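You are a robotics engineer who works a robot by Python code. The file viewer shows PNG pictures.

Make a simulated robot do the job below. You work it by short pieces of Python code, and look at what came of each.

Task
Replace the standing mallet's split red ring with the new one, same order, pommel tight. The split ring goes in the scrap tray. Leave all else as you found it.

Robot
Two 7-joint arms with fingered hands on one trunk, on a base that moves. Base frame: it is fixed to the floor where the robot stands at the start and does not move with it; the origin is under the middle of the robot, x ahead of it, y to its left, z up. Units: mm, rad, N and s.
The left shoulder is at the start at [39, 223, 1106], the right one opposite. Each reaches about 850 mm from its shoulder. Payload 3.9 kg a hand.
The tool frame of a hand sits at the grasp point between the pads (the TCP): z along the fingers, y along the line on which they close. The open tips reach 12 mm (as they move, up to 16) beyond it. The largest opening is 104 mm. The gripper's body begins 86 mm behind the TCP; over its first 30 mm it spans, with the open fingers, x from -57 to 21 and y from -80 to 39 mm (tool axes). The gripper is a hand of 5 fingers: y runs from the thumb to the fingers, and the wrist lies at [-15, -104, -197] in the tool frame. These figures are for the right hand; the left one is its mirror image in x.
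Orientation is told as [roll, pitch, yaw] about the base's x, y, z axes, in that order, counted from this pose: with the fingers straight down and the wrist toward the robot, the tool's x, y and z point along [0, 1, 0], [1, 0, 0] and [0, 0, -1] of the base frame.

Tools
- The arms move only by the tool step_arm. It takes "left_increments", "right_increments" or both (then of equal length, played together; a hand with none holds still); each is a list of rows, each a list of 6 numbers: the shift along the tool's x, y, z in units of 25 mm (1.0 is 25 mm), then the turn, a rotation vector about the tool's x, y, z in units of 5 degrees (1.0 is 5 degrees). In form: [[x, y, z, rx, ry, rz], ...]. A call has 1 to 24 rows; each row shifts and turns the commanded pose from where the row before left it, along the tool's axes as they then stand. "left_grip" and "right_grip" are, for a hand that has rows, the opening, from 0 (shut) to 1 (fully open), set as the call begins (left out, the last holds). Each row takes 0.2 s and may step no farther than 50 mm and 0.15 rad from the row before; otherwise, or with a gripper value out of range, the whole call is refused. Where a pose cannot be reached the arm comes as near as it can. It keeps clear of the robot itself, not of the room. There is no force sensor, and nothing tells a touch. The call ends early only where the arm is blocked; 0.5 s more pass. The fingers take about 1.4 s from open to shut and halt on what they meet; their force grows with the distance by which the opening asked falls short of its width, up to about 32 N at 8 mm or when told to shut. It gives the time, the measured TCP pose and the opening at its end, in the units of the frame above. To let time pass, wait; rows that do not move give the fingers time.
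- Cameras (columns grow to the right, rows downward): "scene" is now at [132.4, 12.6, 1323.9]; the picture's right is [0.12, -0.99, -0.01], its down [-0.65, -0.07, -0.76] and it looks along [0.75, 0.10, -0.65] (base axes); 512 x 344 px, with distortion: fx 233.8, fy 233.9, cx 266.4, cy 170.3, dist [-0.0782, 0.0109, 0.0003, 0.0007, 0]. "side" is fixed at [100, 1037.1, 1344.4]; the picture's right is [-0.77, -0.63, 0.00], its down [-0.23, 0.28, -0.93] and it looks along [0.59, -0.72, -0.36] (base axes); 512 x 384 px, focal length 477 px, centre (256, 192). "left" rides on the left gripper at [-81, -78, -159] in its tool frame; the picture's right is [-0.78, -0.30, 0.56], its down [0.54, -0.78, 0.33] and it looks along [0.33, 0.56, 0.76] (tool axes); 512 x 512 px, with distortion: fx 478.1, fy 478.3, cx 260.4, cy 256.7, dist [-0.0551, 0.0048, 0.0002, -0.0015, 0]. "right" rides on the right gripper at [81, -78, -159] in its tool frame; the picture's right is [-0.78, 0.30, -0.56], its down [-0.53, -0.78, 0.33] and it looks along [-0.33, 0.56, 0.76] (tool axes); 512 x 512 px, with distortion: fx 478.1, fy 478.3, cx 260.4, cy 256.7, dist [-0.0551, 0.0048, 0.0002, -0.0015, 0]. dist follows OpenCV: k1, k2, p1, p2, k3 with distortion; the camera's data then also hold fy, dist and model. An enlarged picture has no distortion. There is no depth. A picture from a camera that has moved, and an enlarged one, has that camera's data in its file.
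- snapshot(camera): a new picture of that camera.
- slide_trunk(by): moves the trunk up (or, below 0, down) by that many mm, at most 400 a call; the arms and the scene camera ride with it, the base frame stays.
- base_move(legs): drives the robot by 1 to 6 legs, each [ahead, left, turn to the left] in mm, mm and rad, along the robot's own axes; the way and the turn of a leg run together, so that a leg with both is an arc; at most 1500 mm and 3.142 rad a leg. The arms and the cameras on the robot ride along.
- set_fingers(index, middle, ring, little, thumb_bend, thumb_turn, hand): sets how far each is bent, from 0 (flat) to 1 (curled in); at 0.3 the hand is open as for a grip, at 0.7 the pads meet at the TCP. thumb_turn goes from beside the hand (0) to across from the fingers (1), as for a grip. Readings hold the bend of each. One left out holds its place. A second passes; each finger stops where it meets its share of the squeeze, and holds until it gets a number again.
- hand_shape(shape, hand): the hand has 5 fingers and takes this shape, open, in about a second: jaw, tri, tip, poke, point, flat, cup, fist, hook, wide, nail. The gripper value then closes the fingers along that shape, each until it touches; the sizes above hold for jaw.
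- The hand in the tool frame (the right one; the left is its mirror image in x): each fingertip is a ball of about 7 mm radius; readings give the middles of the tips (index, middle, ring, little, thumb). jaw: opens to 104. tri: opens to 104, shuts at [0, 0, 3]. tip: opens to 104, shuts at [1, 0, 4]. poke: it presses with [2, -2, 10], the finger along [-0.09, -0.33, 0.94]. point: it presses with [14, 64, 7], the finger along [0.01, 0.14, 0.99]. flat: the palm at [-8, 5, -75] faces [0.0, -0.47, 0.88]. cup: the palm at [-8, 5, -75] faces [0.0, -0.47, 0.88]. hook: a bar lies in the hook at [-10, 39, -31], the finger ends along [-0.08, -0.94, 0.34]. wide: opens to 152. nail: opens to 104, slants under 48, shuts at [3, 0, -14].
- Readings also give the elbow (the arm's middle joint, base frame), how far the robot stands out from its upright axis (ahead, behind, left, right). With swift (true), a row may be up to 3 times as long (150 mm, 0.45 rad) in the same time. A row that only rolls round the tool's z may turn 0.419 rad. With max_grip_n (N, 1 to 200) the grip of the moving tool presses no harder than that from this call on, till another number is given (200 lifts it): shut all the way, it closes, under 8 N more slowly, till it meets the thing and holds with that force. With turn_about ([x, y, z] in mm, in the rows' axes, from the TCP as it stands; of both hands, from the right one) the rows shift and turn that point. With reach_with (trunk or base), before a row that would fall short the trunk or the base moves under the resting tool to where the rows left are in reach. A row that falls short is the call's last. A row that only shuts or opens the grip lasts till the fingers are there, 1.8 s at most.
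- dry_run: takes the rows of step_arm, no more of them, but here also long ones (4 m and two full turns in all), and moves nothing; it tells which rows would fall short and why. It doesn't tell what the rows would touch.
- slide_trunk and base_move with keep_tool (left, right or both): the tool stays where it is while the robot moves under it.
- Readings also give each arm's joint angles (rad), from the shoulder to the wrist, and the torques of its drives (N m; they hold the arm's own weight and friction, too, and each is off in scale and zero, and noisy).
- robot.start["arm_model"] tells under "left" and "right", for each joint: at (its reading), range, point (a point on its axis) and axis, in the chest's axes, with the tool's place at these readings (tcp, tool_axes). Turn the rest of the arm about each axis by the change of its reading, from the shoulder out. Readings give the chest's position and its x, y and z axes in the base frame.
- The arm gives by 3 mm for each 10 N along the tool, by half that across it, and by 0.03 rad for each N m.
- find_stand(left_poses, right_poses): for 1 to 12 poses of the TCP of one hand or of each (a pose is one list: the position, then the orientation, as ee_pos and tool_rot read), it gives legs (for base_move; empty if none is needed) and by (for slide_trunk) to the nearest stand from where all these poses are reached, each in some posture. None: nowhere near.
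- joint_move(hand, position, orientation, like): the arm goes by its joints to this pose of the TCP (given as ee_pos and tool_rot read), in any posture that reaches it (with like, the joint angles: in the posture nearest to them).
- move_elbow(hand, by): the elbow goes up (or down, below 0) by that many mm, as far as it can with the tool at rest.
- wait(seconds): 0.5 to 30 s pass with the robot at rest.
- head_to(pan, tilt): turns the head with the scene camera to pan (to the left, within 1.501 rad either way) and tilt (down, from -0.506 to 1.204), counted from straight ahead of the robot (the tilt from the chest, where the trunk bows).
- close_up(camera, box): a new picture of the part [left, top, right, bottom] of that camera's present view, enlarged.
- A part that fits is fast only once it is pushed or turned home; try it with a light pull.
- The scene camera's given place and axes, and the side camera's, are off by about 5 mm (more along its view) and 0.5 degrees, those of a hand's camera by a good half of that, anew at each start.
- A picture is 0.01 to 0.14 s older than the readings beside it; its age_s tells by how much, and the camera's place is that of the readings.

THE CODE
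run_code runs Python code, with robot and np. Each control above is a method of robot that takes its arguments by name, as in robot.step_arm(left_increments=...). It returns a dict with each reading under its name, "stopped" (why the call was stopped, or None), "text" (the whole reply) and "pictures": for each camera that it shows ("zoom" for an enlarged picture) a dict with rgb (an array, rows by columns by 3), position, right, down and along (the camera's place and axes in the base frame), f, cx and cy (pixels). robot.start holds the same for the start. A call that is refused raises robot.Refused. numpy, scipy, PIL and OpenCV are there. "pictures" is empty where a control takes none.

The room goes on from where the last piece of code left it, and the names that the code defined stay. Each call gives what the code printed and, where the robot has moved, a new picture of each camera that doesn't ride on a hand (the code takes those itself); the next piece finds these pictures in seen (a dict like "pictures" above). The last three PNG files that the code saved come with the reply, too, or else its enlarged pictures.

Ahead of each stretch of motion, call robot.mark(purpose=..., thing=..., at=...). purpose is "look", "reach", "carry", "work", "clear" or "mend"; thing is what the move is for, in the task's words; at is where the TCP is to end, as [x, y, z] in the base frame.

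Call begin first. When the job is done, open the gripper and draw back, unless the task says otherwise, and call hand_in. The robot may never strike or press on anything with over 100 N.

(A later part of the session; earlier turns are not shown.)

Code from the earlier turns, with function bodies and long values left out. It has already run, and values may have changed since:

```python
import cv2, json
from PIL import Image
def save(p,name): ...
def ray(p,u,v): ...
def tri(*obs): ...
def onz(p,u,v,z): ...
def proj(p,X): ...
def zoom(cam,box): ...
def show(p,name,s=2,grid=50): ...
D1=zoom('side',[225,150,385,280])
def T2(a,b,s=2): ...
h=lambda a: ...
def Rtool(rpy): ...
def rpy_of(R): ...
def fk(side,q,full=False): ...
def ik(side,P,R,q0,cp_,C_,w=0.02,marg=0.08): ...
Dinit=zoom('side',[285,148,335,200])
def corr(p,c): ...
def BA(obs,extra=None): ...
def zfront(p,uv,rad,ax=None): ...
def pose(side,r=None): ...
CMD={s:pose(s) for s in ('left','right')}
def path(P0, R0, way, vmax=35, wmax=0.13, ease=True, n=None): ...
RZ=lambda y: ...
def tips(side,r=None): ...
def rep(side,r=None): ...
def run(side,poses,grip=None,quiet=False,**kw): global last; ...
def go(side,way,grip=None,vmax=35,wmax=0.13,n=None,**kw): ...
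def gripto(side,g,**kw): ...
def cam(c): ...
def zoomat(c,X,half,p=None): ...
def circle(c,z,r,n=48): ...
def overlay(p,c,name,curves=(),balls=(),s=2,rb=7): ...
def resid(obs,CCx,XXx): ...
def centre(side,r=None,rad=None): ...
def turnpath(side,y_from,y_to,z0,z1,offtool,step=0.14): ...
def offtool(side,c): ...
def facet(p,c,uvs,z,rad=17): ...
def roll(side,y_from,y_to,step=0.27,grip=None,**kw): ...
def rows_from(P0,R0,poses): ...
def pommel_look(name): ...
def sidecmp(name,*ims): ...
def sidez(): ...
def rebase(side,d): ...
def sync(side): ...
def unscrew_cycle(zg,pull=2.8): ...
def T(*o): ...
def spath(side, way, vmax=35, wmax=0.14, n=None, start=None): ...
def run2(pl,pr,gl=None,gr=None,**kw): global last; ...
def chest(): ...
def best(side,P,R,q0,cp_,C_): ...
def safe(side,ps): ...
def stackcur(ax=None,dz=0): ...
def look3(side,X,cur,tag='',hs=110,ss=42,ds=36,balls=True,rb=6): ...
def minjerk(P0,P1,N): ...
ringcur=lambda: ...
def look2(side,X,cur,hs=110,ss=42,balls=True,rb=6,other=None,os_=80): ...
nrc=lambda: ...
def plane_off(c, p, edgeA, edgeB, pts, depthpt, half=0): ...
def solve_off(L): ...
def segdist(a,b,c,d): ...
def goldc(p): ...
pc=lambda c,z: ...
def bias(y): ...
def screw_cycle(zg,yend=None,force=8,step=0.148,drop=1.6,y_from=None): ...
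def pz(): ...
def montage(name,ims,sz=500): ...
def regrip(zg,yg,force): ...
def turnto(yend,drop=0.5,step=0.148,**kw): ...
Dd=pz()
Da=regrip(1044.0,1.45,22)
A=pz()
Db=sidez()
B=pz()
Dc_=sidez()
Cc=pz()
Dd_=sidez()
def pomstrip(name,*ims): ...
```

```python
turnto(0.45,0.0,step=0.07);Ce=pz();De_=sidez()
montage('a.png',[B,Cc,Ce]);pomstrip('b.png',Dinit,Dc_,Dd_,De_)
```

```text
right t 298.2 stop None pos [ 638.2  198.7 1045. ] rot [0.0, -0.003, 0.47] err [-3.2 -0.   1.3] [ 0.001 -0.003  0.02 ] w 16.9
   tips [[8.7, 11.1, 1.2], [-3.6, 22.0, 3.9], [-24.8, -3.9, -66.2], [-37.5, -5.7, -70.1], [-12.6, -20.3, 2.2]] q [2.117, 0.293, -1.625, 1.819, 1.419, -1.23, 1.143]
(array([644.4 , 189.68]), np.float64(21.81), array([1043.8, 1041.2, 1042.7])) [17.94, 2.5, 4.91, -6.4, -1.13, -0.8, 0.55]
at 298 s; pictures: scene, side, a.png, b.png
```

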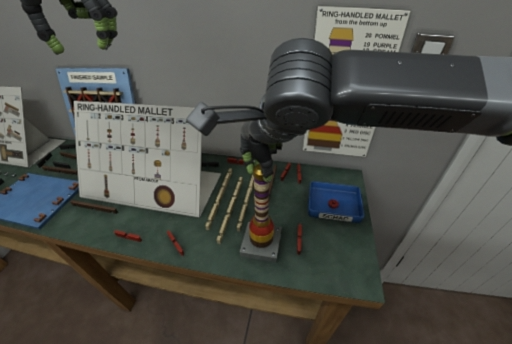

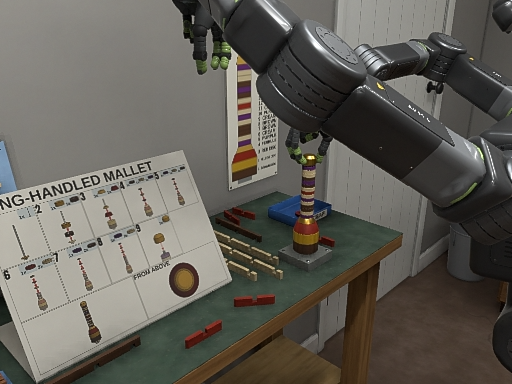

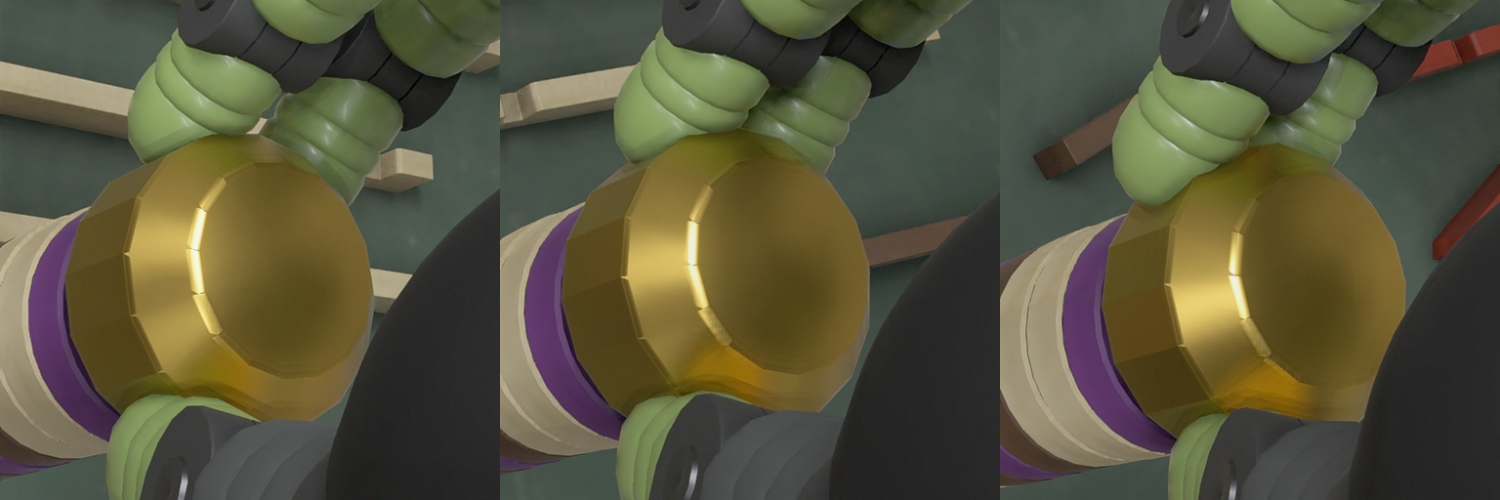

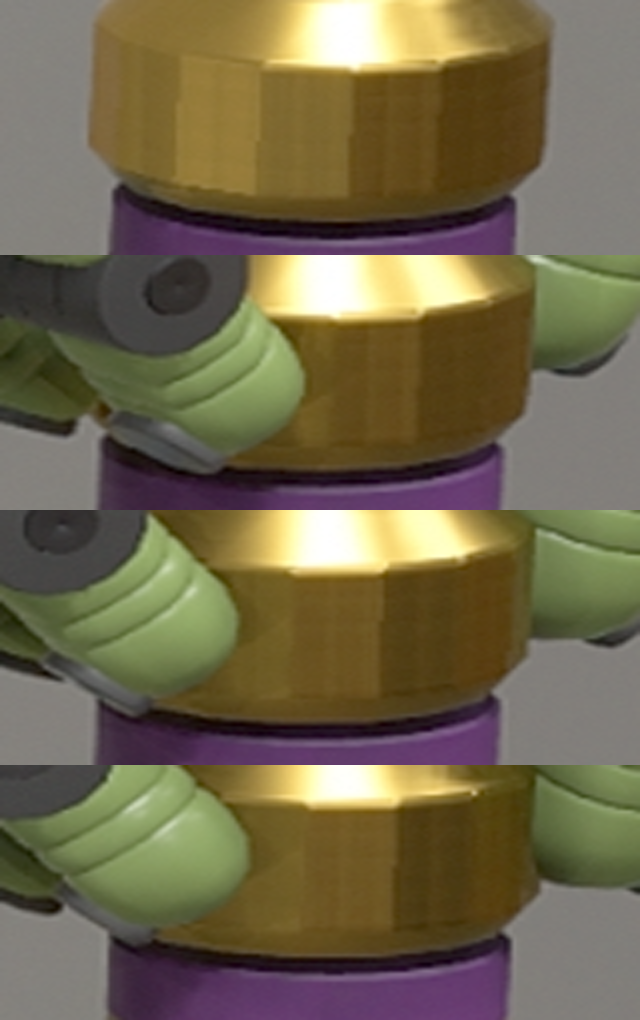

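```python
robot.mark(purpose='clear',thing='pommel',at=[590,20,1180])
P,R=CMD['right']
run('right',[(P+[1,0,0],R)]*4,grip=0.62,max_grip_n=8,quiet=True)
ps=safe('right',spath('right',[([641,198,1085],0.45),([625,140,1150],0.45),([590,20,1180],0.45)],vmax=28))
run('right',ps+[ps[-1]],grip=1.0)
Df=sidez();sidecmp('a.png',Dinit,Df)
Dfull=zoom('side',[225,150,385,280])
Image.fromarray(np.vstack([np.hstack([D1['rgb'],Dfull['rgb']]),np.hstack([cv2.absdiff(D1['rgb'],Dfull['rgb']),zoom('side',[280,150,340,225])['rgb']])])).save('b.png')
Sf=zoomat('scene',np.r_[700,150,880],100);show(Sf,'c.png',grid=0)
```

```text
right t 303.3 stop None pos [ 586.6   19.2 1180.5] rot [0.0, -0.003, 0.44] err [-3.4 -0.8  0.5] [ 0.001 -0.003 -0.01 ] w 98.0
   tips [[8.9, 57.9, 2.7], [-7.8, 58.9, 4.2], [-25.9, -6.7, -55.0], [-36.5, -8.0, -61.9], [-0.1, -59.1, 1.0]] q [2.313, 0.775, -1.388, 1.934, 1.777, -1.513, 0.812]
at 305 s; pictures: scene, side, a.png, b.png, c.png
```

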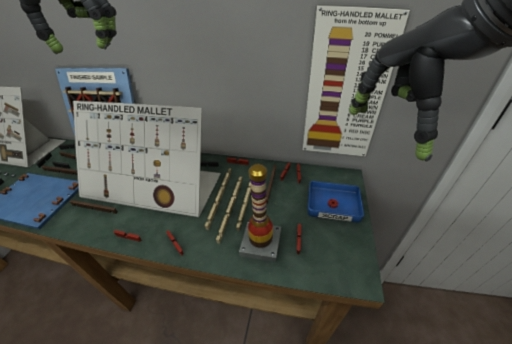

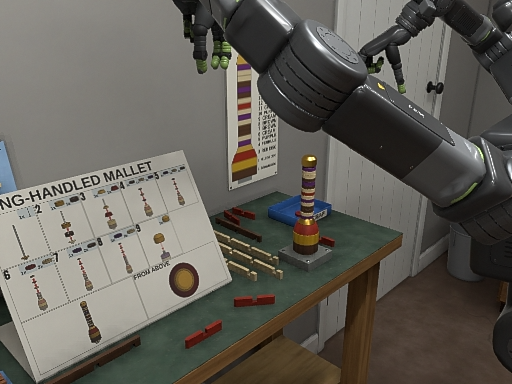

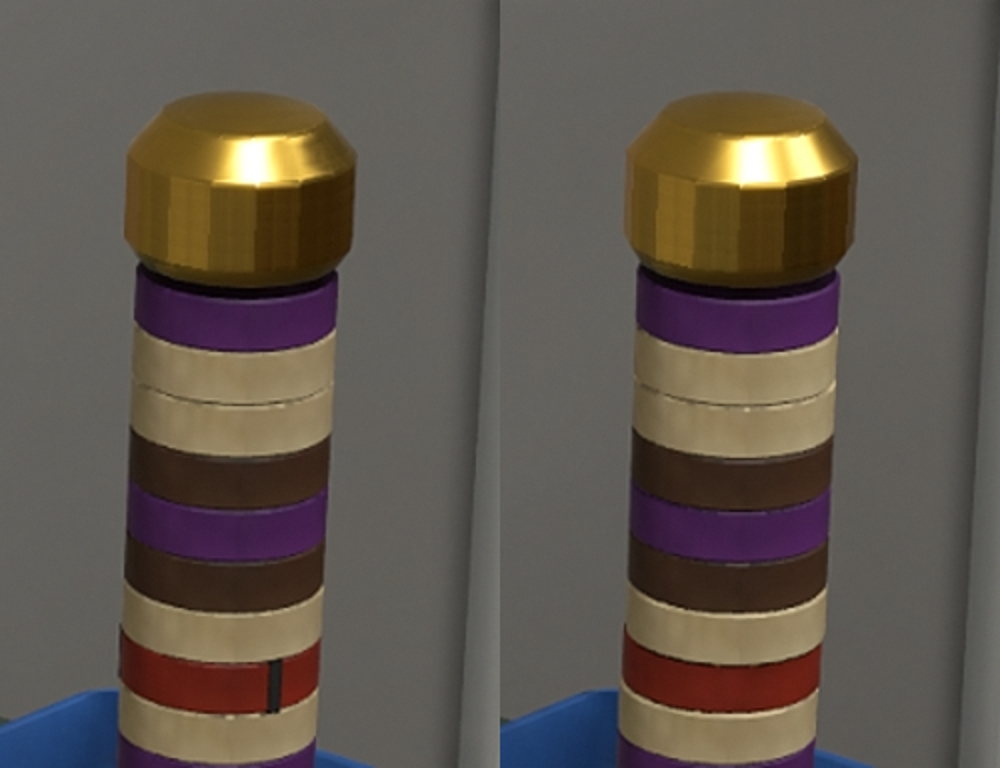

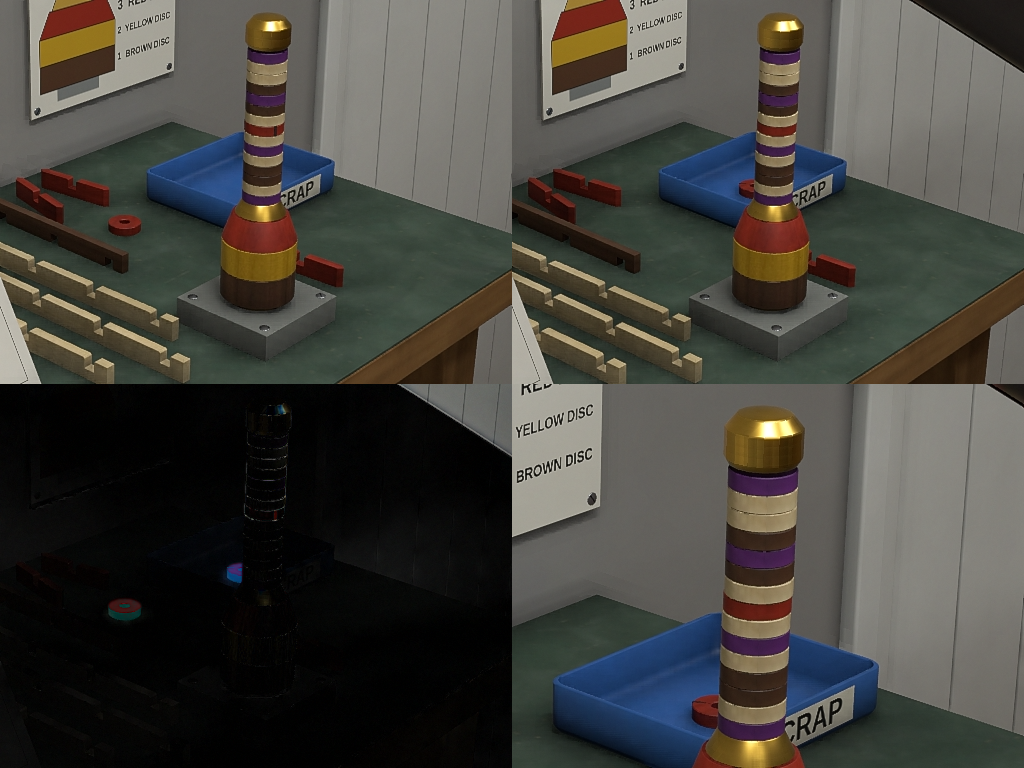

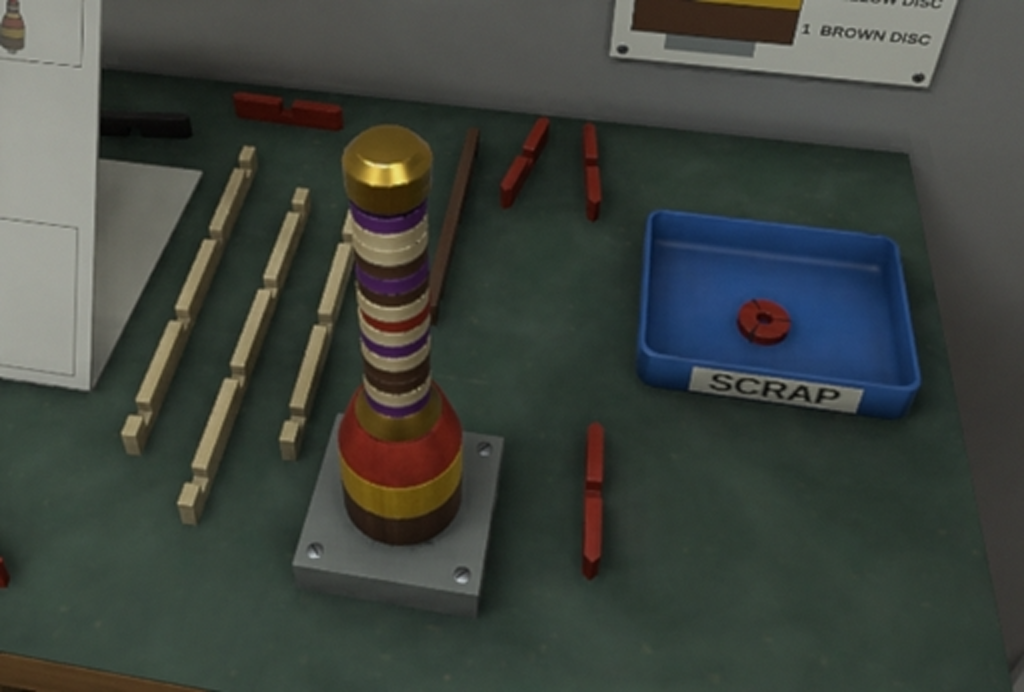

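Request:
hand_in()

```text
Handed in.
```

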